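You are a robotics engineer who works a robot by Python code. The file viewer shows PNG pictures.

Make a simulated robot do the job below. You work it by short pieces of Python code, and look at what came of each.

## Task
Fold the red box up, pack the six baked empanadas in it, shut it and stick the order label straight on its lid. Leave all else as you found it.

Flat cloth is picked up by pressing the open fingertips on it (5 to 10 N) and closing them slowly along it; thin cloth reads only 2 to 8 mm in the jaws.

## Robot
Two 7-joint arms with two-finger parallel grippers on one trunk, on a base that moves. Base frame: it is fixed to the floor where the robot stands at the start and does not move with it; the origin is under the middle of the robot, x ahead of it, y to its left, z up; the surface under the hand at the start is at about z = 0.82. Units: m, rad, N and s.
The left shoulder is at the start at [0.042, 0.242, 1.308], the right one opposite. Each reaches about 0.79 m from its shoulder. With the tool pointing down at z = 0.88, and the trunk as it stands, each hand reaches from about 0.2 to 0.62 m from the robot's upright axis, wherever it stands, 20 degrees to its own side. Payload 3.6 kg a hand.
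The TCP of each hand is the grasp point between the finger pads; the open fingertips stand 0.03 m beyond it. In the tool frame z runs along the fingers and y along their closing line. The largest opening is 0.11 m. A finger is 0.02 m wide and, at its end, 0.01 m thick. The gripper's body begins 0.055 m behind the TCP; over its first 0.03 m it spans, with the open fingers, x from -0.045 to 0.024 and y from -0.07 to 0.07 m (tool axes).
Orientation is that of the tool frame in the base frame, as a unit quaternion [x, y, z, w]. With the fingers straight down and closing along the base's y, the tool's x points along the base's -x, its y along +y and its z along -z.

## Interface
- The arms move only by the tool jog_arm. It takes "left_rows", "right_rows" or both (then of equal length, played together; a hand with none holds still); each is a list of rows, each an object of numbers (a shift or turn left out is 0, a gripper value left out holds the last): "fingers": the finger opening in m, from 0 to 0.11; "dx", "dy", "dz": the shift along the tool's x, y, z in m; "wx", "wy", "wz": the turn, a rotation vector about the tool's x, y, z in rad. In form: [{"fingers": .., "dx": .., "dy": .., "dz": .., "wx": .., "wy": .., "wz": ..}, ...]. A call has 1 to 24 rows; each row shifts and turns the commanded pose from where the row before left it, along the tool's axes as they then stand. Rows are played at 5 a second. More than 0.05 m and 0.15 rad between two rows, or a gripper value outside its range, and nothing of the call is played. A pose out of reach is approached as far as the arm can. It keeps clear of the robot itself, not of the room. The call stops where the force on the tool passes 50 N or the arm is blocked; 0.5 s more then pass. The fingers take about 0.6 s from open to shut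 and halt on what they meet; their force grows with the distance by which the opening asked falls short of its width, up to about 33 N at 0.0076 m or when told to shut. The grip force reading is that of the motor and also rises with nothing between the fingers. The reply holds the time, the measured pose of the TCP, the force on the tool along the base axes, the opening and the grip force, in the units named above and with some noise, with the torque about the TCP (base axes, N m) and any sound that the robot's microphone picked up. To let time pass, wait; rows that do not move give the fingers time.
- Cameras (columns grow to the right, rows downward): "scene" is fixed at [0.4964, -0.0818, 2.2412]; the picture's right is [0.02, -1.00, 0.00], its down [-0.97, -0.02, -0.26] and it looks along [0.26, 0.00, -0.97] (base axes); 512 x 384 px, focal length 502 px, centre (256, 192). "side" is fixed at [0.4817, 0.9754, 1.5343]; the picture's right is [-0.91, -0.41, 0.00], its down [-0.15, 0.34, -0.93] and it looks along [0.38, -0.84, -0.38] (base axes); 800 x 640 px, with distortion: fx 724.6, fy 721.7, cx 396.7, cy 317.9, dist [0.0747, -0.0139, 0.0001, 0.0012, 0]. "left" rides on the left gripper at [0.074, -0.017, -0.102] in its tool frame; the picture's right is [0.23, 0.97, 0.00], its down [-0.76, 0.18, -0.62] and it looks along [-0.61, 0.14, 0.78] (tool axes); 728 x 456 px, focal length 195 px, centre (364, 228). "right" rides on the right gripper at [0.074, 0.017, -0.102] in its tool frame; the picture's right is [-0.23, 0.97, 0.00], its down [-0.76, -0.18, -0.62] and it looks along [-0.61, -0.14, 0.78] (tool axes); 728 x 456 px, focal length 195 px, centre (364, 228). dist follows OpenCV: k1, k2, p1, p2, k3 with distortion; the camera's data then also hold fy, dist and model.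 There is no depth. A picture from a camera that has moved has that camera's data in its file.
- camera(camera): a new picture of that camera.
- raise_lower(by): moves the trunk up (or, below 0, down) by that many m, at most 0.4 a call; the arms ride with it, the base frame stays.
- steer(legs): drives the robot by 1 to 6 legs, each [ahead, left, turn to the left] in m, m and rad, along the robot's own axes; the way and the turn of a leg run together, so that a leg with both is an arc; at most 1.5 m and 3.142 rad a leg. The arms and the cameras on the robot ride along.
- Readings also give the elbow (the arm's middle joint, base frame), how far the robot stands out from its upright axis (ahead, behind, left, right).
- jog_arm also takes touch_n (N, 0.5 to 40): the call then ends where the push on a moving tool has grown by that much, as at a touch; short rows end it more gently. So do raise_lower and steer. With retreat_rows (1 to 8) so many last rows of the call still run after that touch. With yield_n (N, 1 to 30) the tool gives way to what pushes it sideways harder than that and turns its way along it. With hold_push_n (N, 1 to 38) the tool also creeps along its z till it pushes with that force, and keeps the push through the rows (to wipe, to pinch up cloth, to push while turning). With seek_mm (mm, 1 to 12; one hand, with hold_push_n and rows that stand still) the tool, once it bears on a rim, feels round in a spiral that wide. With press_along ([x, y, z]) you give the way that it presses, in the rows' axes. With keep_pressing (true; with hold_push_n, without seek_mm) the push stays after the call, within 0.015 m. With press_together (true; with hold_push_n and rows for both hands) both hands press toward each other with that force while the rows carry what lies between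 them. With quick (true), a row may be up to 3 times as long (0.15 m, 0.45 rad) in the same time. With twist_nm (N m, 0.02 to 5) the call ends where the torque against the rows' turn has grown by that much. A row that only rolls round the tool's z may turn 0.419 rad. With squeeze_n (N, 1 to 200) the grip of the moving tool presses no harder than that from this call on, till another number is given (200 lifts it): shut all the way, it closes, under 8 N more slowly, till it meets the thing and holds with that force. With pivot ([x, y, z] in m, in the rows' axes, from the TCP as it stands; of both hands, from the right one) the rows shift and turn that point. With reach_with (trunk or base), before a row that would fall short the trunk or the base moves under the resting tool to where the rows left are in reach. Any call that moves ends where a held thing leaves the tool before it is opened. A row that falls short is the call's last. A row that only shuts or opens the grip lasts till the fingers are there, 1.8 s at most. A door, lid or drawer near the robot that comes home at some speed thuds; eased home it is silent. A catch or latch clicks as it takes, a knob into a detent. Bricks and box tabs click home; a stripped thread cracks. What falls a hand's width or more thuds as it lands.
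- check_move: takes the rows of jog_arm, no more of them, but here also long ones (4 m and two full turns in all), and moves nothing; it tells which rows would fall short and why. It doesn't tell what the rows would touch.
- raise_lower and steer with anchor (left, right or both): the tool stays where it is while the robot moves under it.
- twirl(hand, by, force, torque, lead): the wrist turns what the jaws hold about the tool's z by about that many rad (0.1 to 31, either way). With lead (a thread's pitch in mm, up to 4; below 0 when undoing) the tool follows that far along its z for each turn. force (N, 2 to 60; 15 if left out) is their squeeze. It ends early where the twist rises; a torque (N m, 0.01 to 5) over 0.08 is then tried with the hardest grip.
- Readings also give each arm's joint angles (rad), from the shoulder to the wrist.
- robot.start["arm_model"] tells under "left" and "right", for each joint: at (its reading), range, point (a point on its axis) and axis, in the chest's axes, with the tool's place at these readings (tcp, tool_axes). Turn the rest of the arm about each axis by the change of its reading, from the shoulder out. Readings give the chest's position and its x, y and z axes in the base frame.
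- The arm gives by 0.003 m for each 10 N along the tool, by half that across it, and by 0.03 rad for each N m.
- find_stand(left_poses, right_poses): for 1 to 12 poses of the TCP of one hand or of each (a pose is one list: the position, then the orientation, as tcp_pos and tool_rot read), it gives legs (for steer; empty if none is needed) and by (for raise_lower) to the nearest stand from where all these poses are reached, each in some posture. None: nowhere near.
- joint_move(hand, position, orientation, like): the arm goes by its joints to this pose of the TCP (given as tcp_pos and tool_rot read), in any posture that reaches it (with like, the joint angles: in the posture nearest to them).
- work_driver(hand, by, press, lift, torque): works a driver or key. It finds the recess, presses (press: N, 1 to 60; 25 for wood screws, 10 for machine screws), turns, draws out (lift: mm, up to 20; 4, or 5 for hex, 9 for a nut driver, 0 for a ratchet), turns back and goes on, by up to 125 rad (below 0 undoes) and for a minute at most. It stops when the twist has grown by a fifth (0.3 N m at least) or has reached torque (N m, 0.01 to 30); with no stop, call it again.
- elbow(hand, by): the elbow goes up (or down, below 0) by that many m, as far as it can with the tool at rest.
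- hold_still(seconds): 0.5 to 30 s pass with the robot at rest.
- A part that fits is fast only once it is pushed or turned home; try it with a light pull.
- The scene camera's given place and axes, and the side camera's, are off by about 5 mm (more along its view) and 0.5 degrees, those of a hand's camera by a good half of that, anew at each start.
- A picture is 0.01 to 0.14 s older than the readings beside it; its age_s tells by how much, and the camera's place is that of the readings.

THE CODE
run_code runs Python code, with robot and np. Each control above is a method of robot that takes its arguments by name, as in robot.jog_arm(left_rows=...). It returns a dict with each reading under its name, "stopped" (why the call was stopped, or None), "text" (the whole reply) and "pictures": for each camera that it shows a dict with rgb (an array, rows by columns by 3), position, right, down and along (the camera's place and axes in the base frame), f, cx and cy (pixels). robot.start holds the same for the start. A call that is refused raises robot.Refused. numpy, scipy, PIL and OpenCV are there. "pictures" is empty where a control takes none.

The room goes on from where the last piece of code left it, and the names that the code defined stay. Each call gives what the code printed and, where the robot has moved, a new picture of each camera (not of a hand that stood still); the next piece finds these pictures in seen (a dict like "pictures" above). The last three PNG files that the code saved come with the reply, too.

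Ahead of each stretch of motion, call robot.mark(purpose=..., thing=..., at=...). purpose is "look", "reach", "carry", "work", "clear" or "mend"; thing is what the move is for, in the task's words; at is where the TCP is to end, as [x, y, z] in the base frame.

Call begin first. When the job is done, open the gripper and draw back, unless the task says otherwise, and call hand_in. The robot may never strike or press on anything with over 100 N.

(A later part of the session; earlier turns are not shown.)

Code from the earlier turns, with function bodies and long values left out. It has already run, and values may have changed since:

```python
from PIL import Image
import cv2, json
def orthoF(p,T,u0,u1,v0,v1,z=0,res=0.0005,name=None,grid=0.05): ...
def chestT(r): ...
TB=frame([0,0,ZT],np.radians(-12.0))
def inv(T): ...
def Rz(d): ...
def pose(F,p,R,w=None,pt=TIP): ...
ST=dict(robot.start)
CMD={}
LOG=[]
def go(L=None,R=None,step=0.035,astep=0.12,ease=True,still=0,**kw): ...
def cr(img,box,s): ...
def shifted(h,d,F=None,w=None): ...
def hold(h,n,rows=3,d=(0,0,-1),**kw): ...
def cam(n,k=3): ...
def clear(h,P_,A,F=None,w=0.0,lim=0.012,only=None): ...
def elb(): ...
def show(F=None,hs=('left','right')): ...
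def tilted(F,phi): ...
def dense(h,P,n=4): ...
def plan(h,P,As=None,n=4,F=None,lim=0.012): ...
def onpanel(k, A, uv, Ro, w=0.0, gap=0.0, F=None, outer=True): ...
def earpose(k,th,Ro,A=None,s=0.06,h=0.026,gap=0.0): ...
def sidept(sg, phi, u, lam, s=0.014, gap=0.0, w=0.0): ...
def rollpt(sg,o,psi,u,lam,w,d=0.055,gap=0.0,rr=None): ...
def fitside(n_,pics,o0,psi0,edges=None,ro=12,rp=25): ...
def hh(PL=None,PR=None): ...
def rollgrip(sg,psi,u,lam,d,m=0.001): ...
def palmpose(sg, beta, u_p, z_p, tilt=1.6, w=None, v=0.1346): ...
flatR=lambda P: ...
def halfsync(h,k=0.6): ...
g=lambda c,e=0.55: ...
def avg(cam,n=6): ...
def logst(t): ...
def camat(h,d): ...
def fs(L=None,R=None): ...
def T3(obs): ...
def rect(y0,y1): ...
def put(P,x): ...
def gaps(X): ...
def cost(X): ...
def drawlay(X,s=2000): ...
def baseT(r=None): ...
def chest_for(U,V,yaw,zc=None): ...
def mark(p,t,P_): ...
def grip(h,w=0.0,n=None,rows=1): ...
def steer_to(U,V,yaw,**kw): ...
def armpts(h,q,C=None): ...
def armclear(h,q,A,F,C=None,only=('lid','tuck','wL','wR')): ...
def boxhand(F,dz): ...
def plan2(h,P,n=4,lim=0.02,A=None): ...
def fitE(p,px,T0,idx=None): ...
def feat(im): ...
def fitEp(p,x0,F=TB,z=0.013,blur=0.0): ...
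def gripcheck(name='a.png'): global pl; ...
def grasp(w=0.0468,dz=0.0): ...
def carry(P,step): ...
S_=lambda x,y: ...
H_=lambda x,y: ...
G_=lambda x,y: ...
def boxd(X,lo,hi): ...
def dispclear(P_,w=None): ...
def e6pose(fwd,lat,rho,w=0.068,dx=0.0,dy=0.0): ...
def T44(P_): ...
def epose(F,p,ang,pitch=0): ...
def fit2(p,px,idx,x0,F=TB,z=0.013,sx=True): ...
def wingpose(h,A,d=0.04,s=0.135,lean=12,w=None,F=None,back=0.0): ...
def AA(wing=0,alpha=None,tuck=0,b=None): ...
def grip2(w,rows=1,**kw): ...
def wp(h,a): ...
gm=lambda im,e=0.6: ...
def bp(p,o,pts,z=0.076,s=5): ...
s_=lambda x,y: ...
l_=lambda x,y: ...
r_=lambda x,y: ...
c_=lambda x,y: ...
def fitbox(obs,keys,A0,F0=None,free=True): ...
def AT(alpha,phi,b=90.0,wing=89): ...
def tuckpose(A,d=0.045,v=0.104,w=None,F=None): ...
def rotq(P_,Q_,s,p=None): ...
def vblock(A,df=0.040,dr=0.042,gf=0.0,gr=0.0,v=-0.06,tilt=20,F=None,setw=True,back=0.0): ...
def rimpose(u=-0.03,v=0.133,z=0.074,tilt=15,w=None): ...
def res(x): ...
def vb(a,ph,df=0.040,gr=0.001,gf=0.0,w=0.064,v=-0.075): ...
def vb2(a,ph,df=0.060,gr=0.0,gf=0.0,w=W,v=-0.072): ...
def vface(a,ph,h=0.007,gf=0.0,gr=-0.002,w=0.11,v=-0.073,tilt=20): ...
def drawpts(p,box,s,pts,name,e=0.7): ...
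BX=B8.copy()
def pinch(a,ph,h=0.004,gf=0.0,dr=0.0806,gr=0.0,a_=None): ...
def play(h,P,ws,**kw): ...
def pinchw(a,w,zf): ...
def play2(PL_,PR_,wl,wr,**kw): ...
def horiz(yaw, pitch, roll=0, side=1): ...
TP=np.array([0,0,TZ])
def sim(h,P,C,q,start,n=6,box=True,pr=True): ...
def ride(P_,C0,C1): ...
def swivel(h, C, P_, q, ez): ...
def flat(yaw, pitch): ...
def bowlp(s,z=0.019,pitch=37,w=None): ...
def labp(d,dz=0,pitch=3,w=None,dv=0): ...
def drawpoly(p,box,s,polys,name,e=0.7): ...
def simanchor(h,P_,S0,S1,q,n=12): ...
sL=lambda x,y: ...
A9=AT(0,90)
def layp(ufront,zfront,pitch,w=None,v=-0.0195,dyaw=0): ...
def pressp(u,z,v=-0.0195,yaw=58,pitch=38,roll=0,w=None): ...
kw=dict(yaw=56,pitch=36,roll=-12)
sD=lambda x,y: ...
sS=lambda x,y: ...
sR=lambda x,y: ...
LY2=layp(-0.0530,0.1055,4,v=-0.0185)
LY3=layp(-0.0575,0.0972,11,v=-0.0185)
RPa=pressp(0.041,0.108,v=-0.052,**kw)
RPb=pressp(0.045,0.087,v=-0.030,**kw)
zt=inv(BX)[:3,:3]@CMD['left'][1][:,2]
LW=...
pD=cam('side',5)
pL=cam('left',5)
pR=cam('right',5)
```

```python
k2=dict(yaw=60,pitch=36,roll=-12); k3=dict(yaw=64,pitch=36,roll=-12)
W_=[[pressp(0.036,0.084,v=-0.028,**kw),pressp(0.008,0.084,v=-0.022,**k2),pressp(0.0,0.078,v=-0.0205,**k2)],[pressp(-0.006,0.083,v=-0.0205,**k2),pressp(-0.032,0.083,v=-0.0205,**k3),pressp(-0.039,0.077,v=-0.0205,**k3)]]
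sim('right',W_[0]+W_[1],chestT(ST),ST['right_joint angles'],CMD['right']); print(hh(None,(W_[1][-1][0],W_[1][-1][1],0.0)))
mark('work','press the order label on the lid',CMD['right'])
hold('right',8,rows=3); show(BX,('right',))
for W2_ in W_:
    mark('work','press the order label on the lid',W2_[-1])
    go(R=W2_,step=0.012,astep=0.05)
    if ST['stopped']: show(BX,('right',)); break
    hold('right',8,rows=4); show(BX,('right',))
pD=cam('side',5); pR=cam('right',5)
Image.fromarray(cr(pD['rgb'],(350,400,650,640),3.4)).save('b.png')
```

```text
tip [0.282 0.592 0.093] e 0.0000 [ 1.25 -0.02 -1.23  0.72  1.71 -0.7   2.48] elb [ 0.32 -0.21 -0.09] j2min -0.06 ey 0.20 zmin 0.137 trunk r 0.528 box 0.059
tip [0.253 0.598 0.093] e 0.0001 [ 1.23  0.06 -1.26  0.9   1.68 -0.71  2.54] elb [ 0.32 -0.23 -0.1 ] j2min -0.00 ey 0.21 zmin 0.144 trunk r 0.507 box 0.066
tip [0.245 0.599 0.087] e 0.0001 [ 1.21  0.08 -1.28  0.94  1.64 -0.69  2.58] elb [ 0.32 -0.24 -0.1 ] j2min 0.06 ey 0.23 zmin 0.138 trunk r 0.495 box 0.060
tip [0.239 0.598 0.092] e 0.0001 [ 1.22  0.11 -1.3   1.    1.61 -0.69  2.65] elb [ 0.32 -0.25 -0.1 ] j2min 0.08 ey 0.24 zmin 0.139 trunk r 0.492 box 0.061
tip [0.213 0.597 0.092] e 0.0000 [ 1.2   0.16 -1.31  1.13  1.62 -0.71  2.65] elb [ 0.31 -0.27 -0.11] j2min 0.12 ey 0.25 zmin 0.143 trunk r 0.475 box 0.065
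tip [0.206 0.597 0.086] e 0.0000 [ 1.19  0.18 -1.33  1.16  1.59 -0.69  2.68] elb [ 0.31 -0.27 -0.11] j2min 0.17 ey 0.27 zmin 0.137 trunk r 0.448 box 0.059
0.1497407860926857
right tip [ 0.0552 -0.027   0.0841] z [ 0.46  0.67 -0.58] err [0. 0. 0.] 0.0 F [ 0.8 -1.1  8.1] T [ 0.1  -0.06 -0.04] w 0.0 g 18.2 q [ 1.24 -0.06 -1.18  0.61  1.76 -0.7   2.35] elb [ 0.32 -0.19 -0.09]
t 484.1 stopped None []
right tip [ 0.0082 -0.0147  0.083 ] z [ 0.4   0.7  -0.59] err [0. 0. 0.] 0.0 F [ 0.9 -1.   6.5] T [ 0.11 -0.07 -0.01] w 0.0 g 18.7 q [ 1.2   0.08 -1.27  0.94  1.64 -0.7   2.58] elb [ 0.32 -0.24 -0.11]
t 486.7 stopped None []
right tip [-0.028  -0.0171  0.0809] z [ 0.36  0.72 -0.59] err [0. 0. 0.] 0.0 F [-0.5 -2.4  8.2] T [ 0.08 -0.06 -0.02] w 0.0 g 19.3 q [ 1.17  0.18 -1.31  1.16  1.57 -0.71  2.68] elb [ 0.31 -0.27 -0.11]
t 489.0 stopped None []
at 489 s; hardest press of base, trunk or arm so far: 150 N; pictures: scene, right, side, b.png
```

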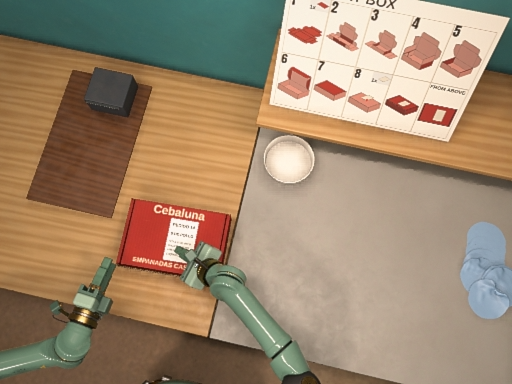

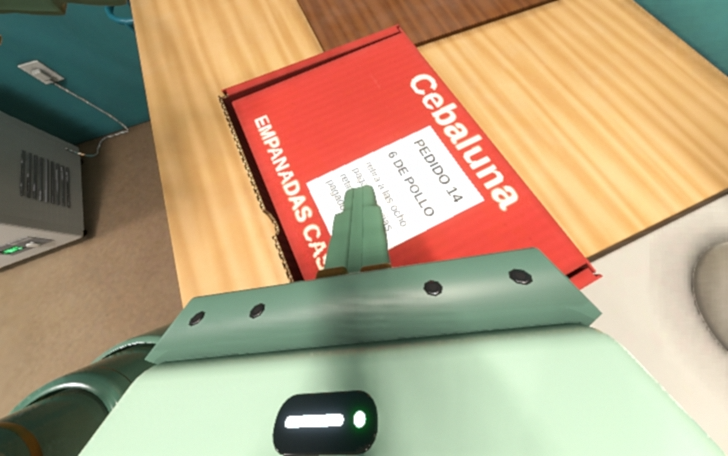

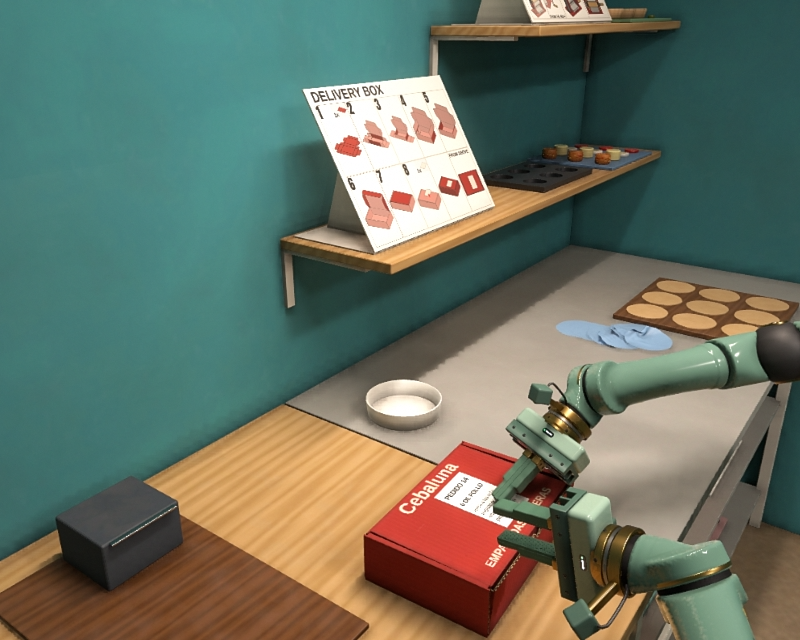

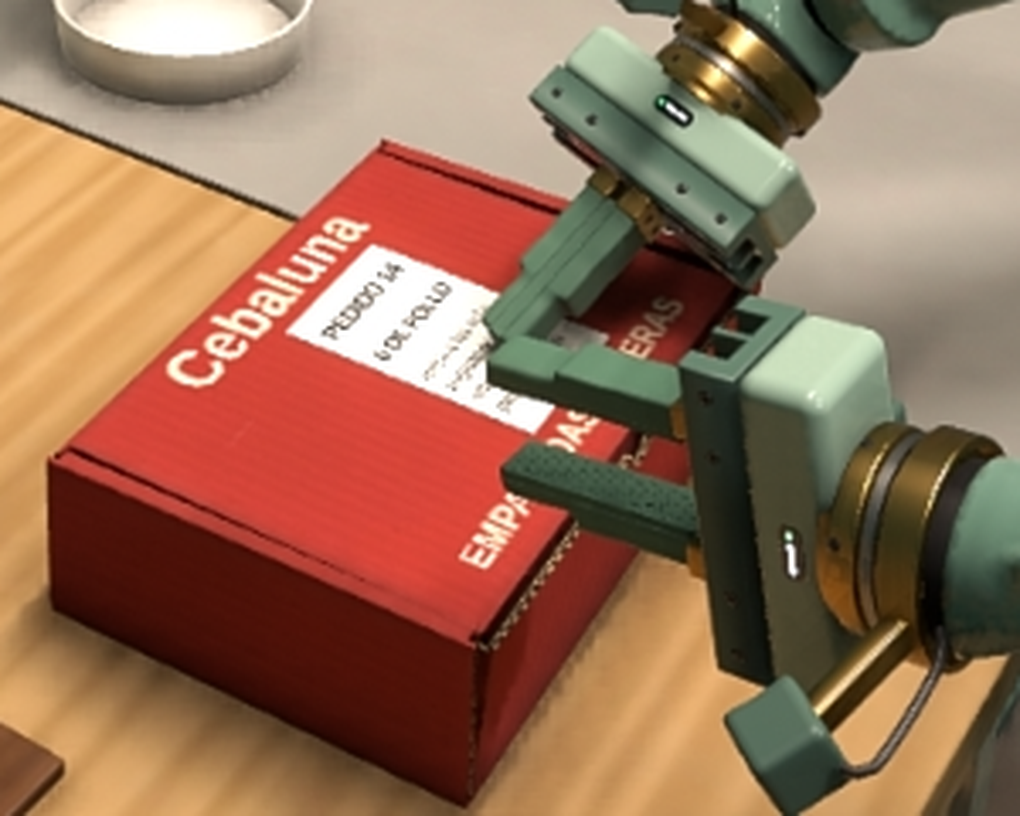

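```python
RW=[shifted('right',[0,-0.004,0.025],BX),pose(TB,[0.17,0.50,0.17],flat(70,32)@Rz(-8),0.08,TP),pose(TB,[0.14,0.39,0.21],flat(76,28)@Rz(-4),None,TP)]
LW=[shifted('left',[0,0.005,0.003],BX),shifted('left',[-0.008,0.06,0.02],BX,w=0.08),shifted('left',[-0.015,0.12,0.04],BX)]
sim('right',RW,chestT(ST),ST['right_joint angles'],CMD['right']); sim('left',LW,chestT(ST),ST['left_joint angles'],CMD['left'])
mark('clear','red box',RW[-1])
go(L=LW,R=RW,step=[0.015,0.035,0.035]); show(TB)
pS=cam('scene',7); pD=cam('side',7); pR=cam('right',7)
Image.fromarray(np.vstack([orthoF(pS,BX,-0.11,0.11,-0.16,0.16,z=0.074,res=0.0004,grid=0.05),orthoF(pR,BX,-0.11,0.11,-0.16,0.16,z=0.074,res=0.0004,grid=0.05)])).save('a.png')
Image.fromarray(cr(pD['rgb'],(350,420,600,640),4)).save('b.png')
s0=robot.start['pictures']; Image.fromarray(np.vstack([cr(s0['scene']['rgb'],(0,0,512,384),1.7),cr(pS['rgb'],(0,0,512,384),1.7)])).save('c.png')
```

```text
tip [0.208 0.591 0.107] e 0.0001 [ 1.21  0.2  -1.3   1.2   1.58 -0.74  2.73] elb [ 0.31 -0.28 -0.1 ] j2min 0.18 ey 0.27 zmin 0.138 trunk r 0.459 box 0.060
tip [0.17 0.5  0.17] e 0.0000 [ 1.21  0.56 -1.23  1.61  1.72 -0.8   2.79] elb [ 0.28 -0.38 -0.09] j2min 0.27 ey 0.30 zmin 0.167 trunk r 0.477 box 0.090
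tip [0.14 0.39 0.21] e 0.0000 [ 1.13  0.86 -1.06  1.73  2.2  -0.96  2.5 ] elb [ 0.23 -0.46 -0.08] j2min 0.61 ey 0.40 zmin 0.217 trunk r 9.000 box 0.175
tip [0.13  0.744 0.172] e 0.0000 [ 0.66  1.12 -1.11  2.27 -0.17 -1.17  0.37] elb [ 0.13  0.51 -0.12] j2min 1.10 ey 0.51 zmin 0.157 trunk r 0.349 box 0.156
tip [0.119 0.798 0.189] e 0.0000 [ 0.63  1.34 -1.08  2.3  -0.23 -1.03  0.48] elb [ 0.09  0.54 -0.07] j2min 1.16 ey 0.52 zmin 0.162 trunk r 0.356 box 0.162
tip [0.108 0.858 0.209] e 0.0000 [ 0.61  1.56 -1.06  2.29 -0.37 -0.85  0.67] elb [ 0.05  0.55 -0.01] j2min 1.38 ey 0.54 zmin 0.180 trunk r 0.388 box 0.191
left tip [0.1117 0.8579 0.2088] z [ 0.98 -0.08 -0.2 ] err [0.9 0.5 1. ] 0.008 F [-0.3  0.3 -0.2] T [-0.03 -0.02 -0.01] w 0.0803 g 0.0 q [ 0.58  1.57 -1.03  2.29 -0.36 -0.85  0.66] elb [ 0.05  0.55 -0.01]
right tip [0.1389 0.3924 0.2084] z [ 0.21  0.85 -0.48] err [-1.5  0.4 -0.2] 0.009 F [-0.2 -0.5  0.6] T [-0.04  0.    0.  ] w 0.0799 g 0.0 q [ 1.13  0.86 -1.04  1.74  2.19 -0.97  2.52] elb [ 0.23 -0.46 -0.08]
t 491.4 stopped None []
at 491 s; hardest press of base, trunk or arm so far: 150 N; pictures: scene, right, left, side, a.png, b.png, c.png
```

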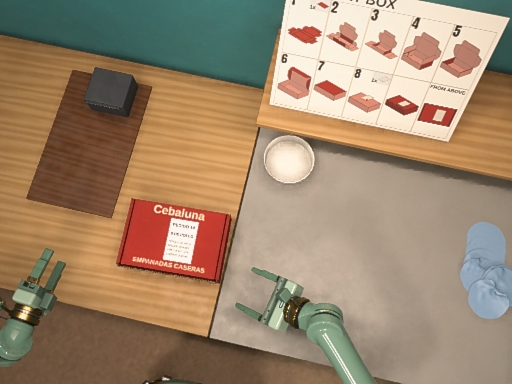

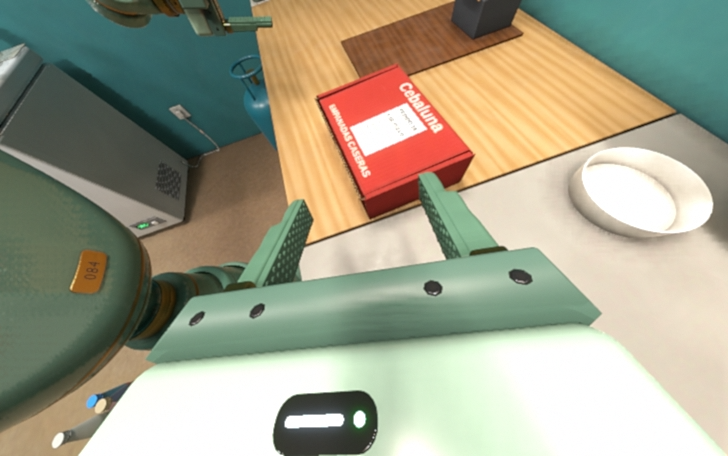

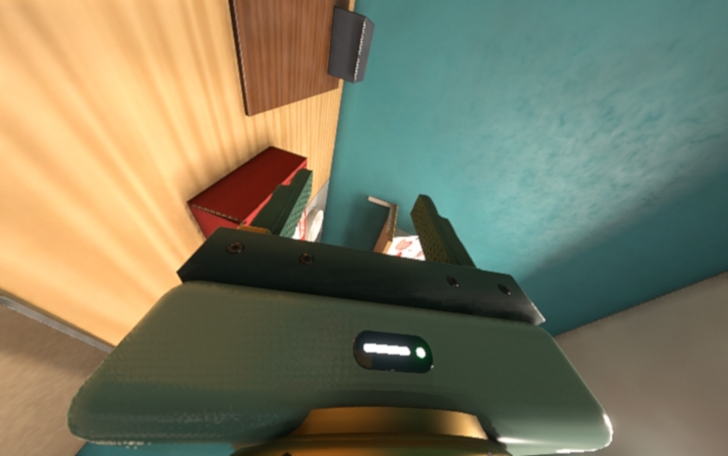

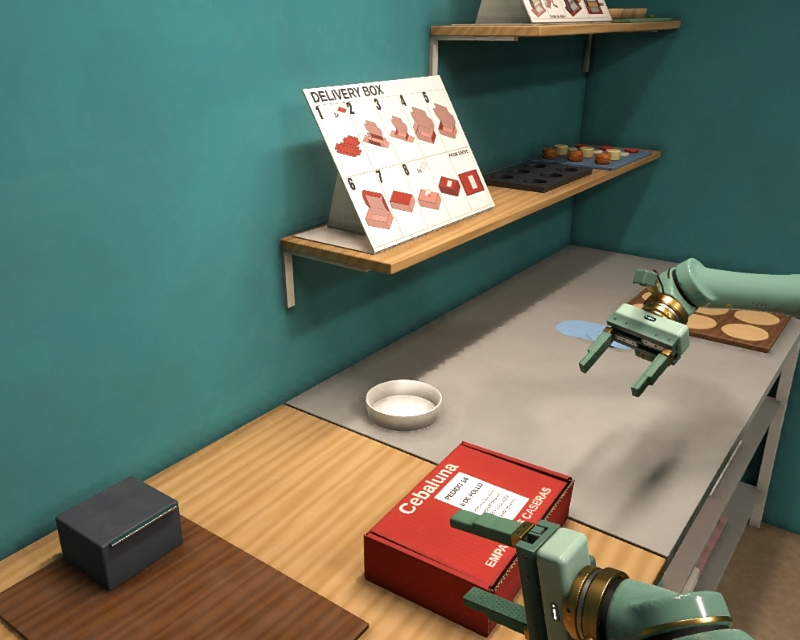

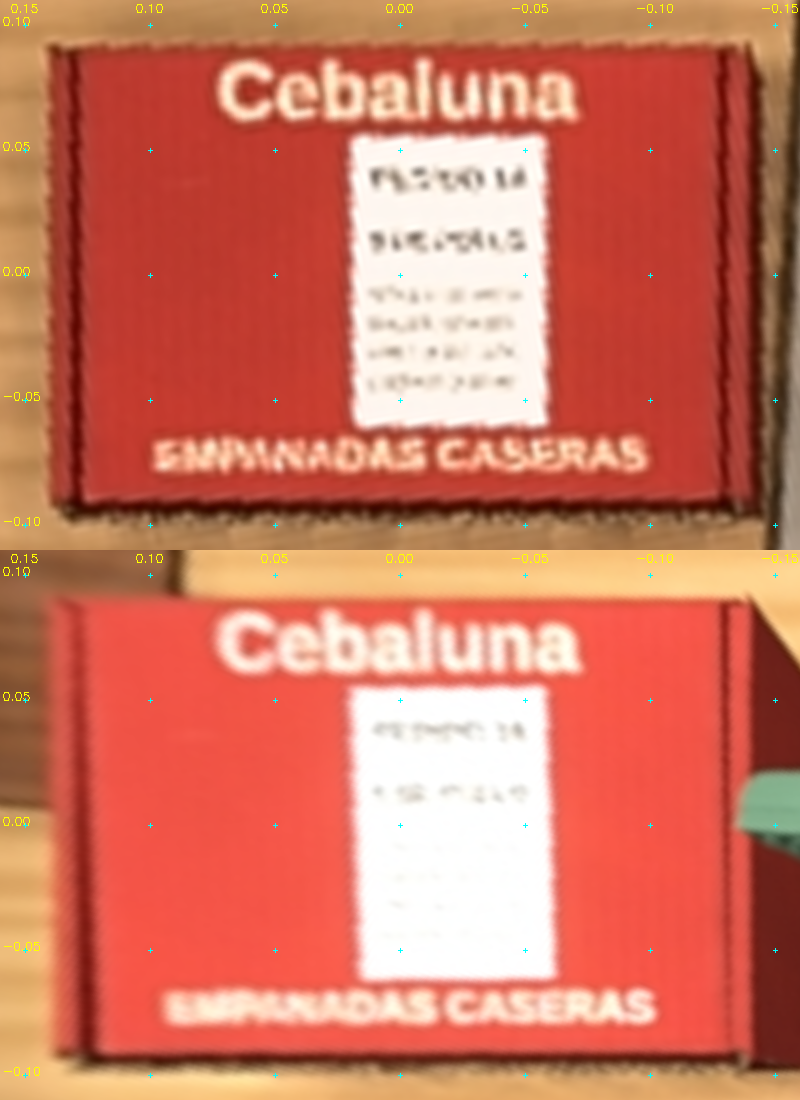

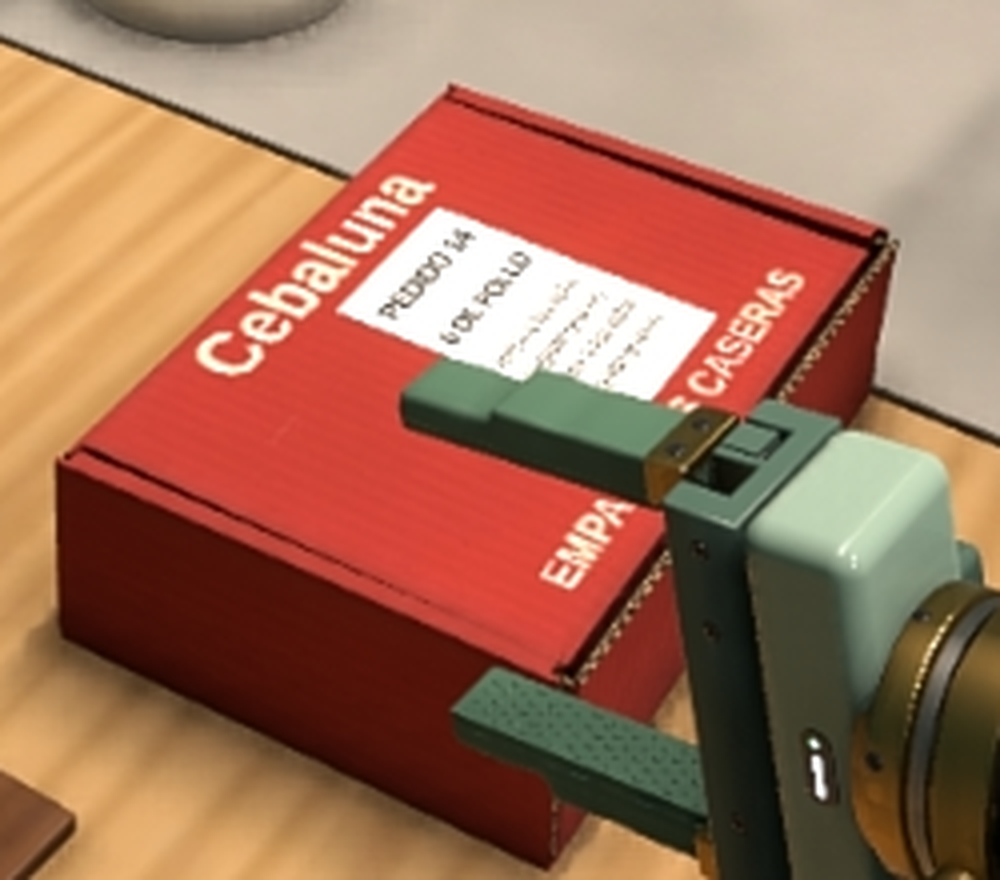

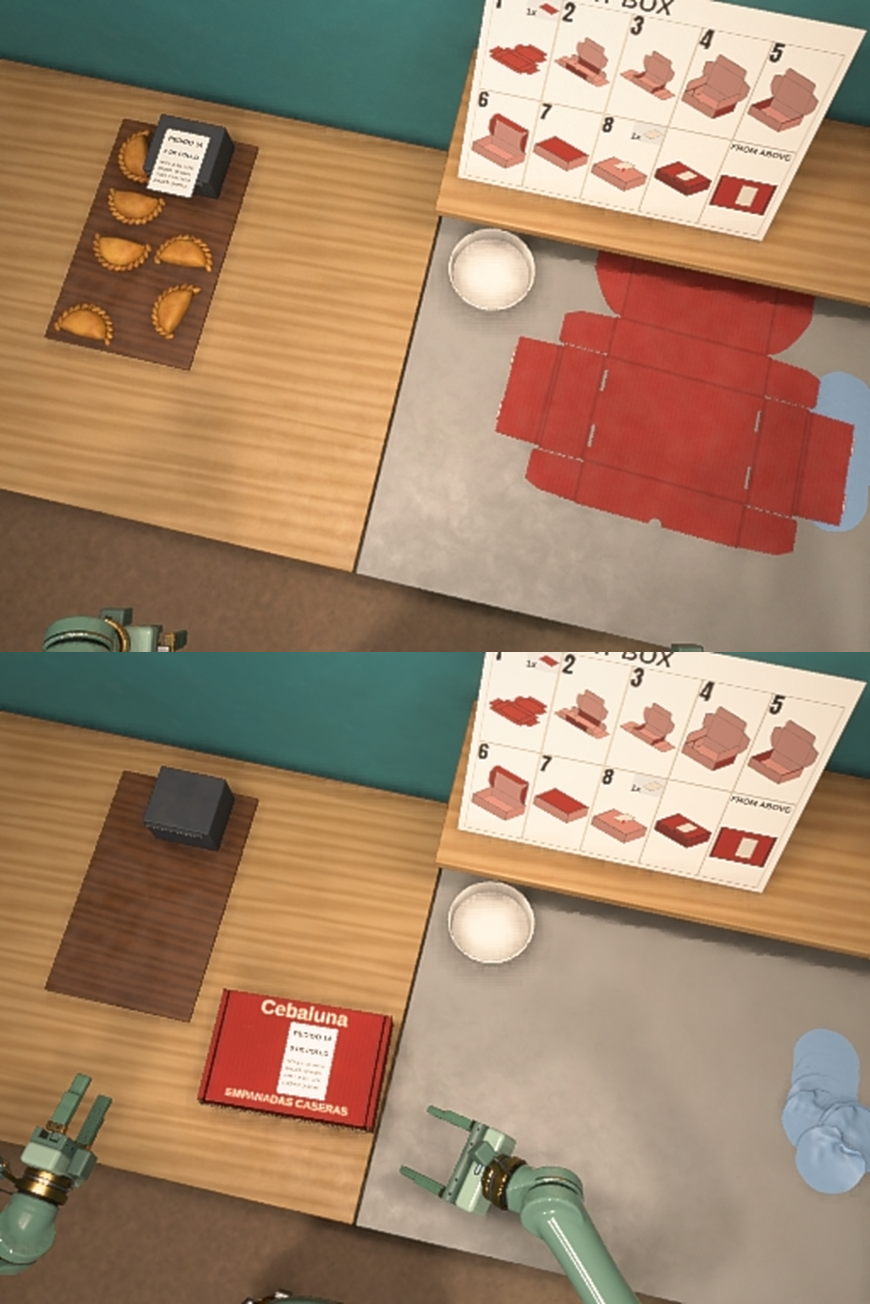

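```python
Image.fromarray(np.vstack([s0['side']['rgb'][100:560],pD['rgb'][100:560]])).save('a.png')
im=orthoF(pS,BX,-0.075,0.07,-0.08,0.04,z=0.074,res=0.0004,grid=0); m=(im[...,2]>170).astype(np.uint8)
m=cv2.morphologyEx(m,cv2.MORPH_CLOSE,np.ones((5,5),np.uint8)); m[:28]=0; m[-28:]=0
c=max(cv2.findContours(m,cv2.RETR_EXTERNAL,cv2.CHAIN_APPROX_NONE)[0],key=cv2.contourArea); (cx,cy),(w,h),an=cv2.minAreaRect(c); print('label centre u %.4f v %.4f size %.3f %.3f angle %.1f'%(0.07-cy*0.0004,0.04-cx*0.0004,w*0.0004,h*0.0004,an))
print([l for r in LOG for l in (r['text'] if isinstance(r,dict) else str(r)).split('\n') if 'heard' in l])
```

```text
label centre u -0.0023 v -0.0194 size 0.116 0.078 angle 89.7
['heard: click, click']
at 491 s; hardest press of base, trunk or arm so far: 150 N; pictures: a.png
```

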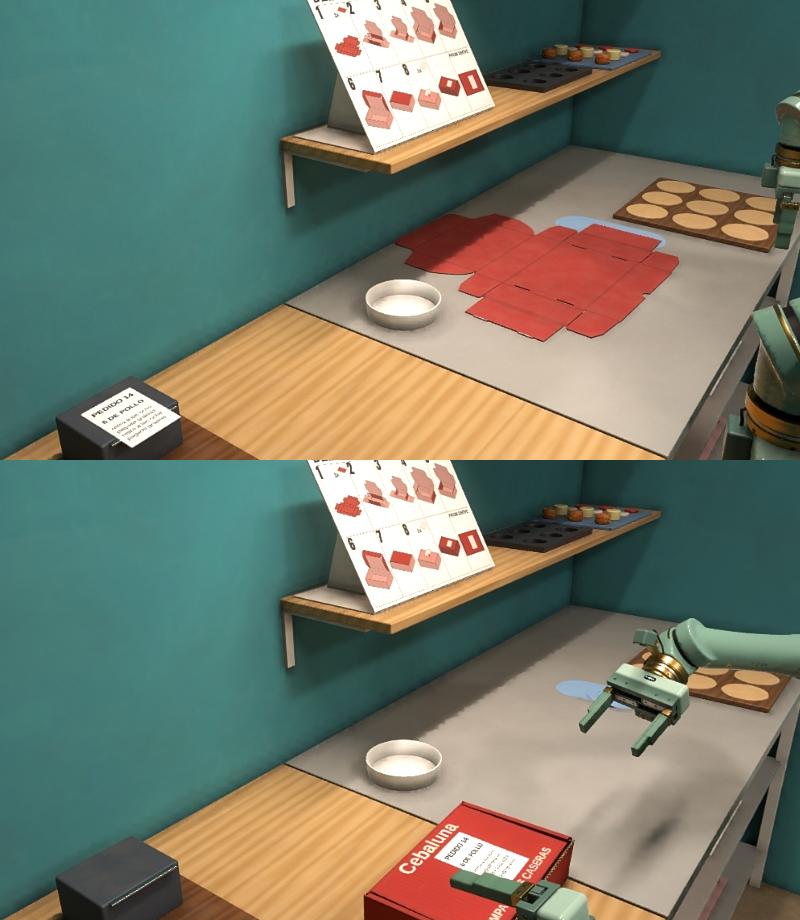

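Request:
hand_in()

```text
Handed in.
```

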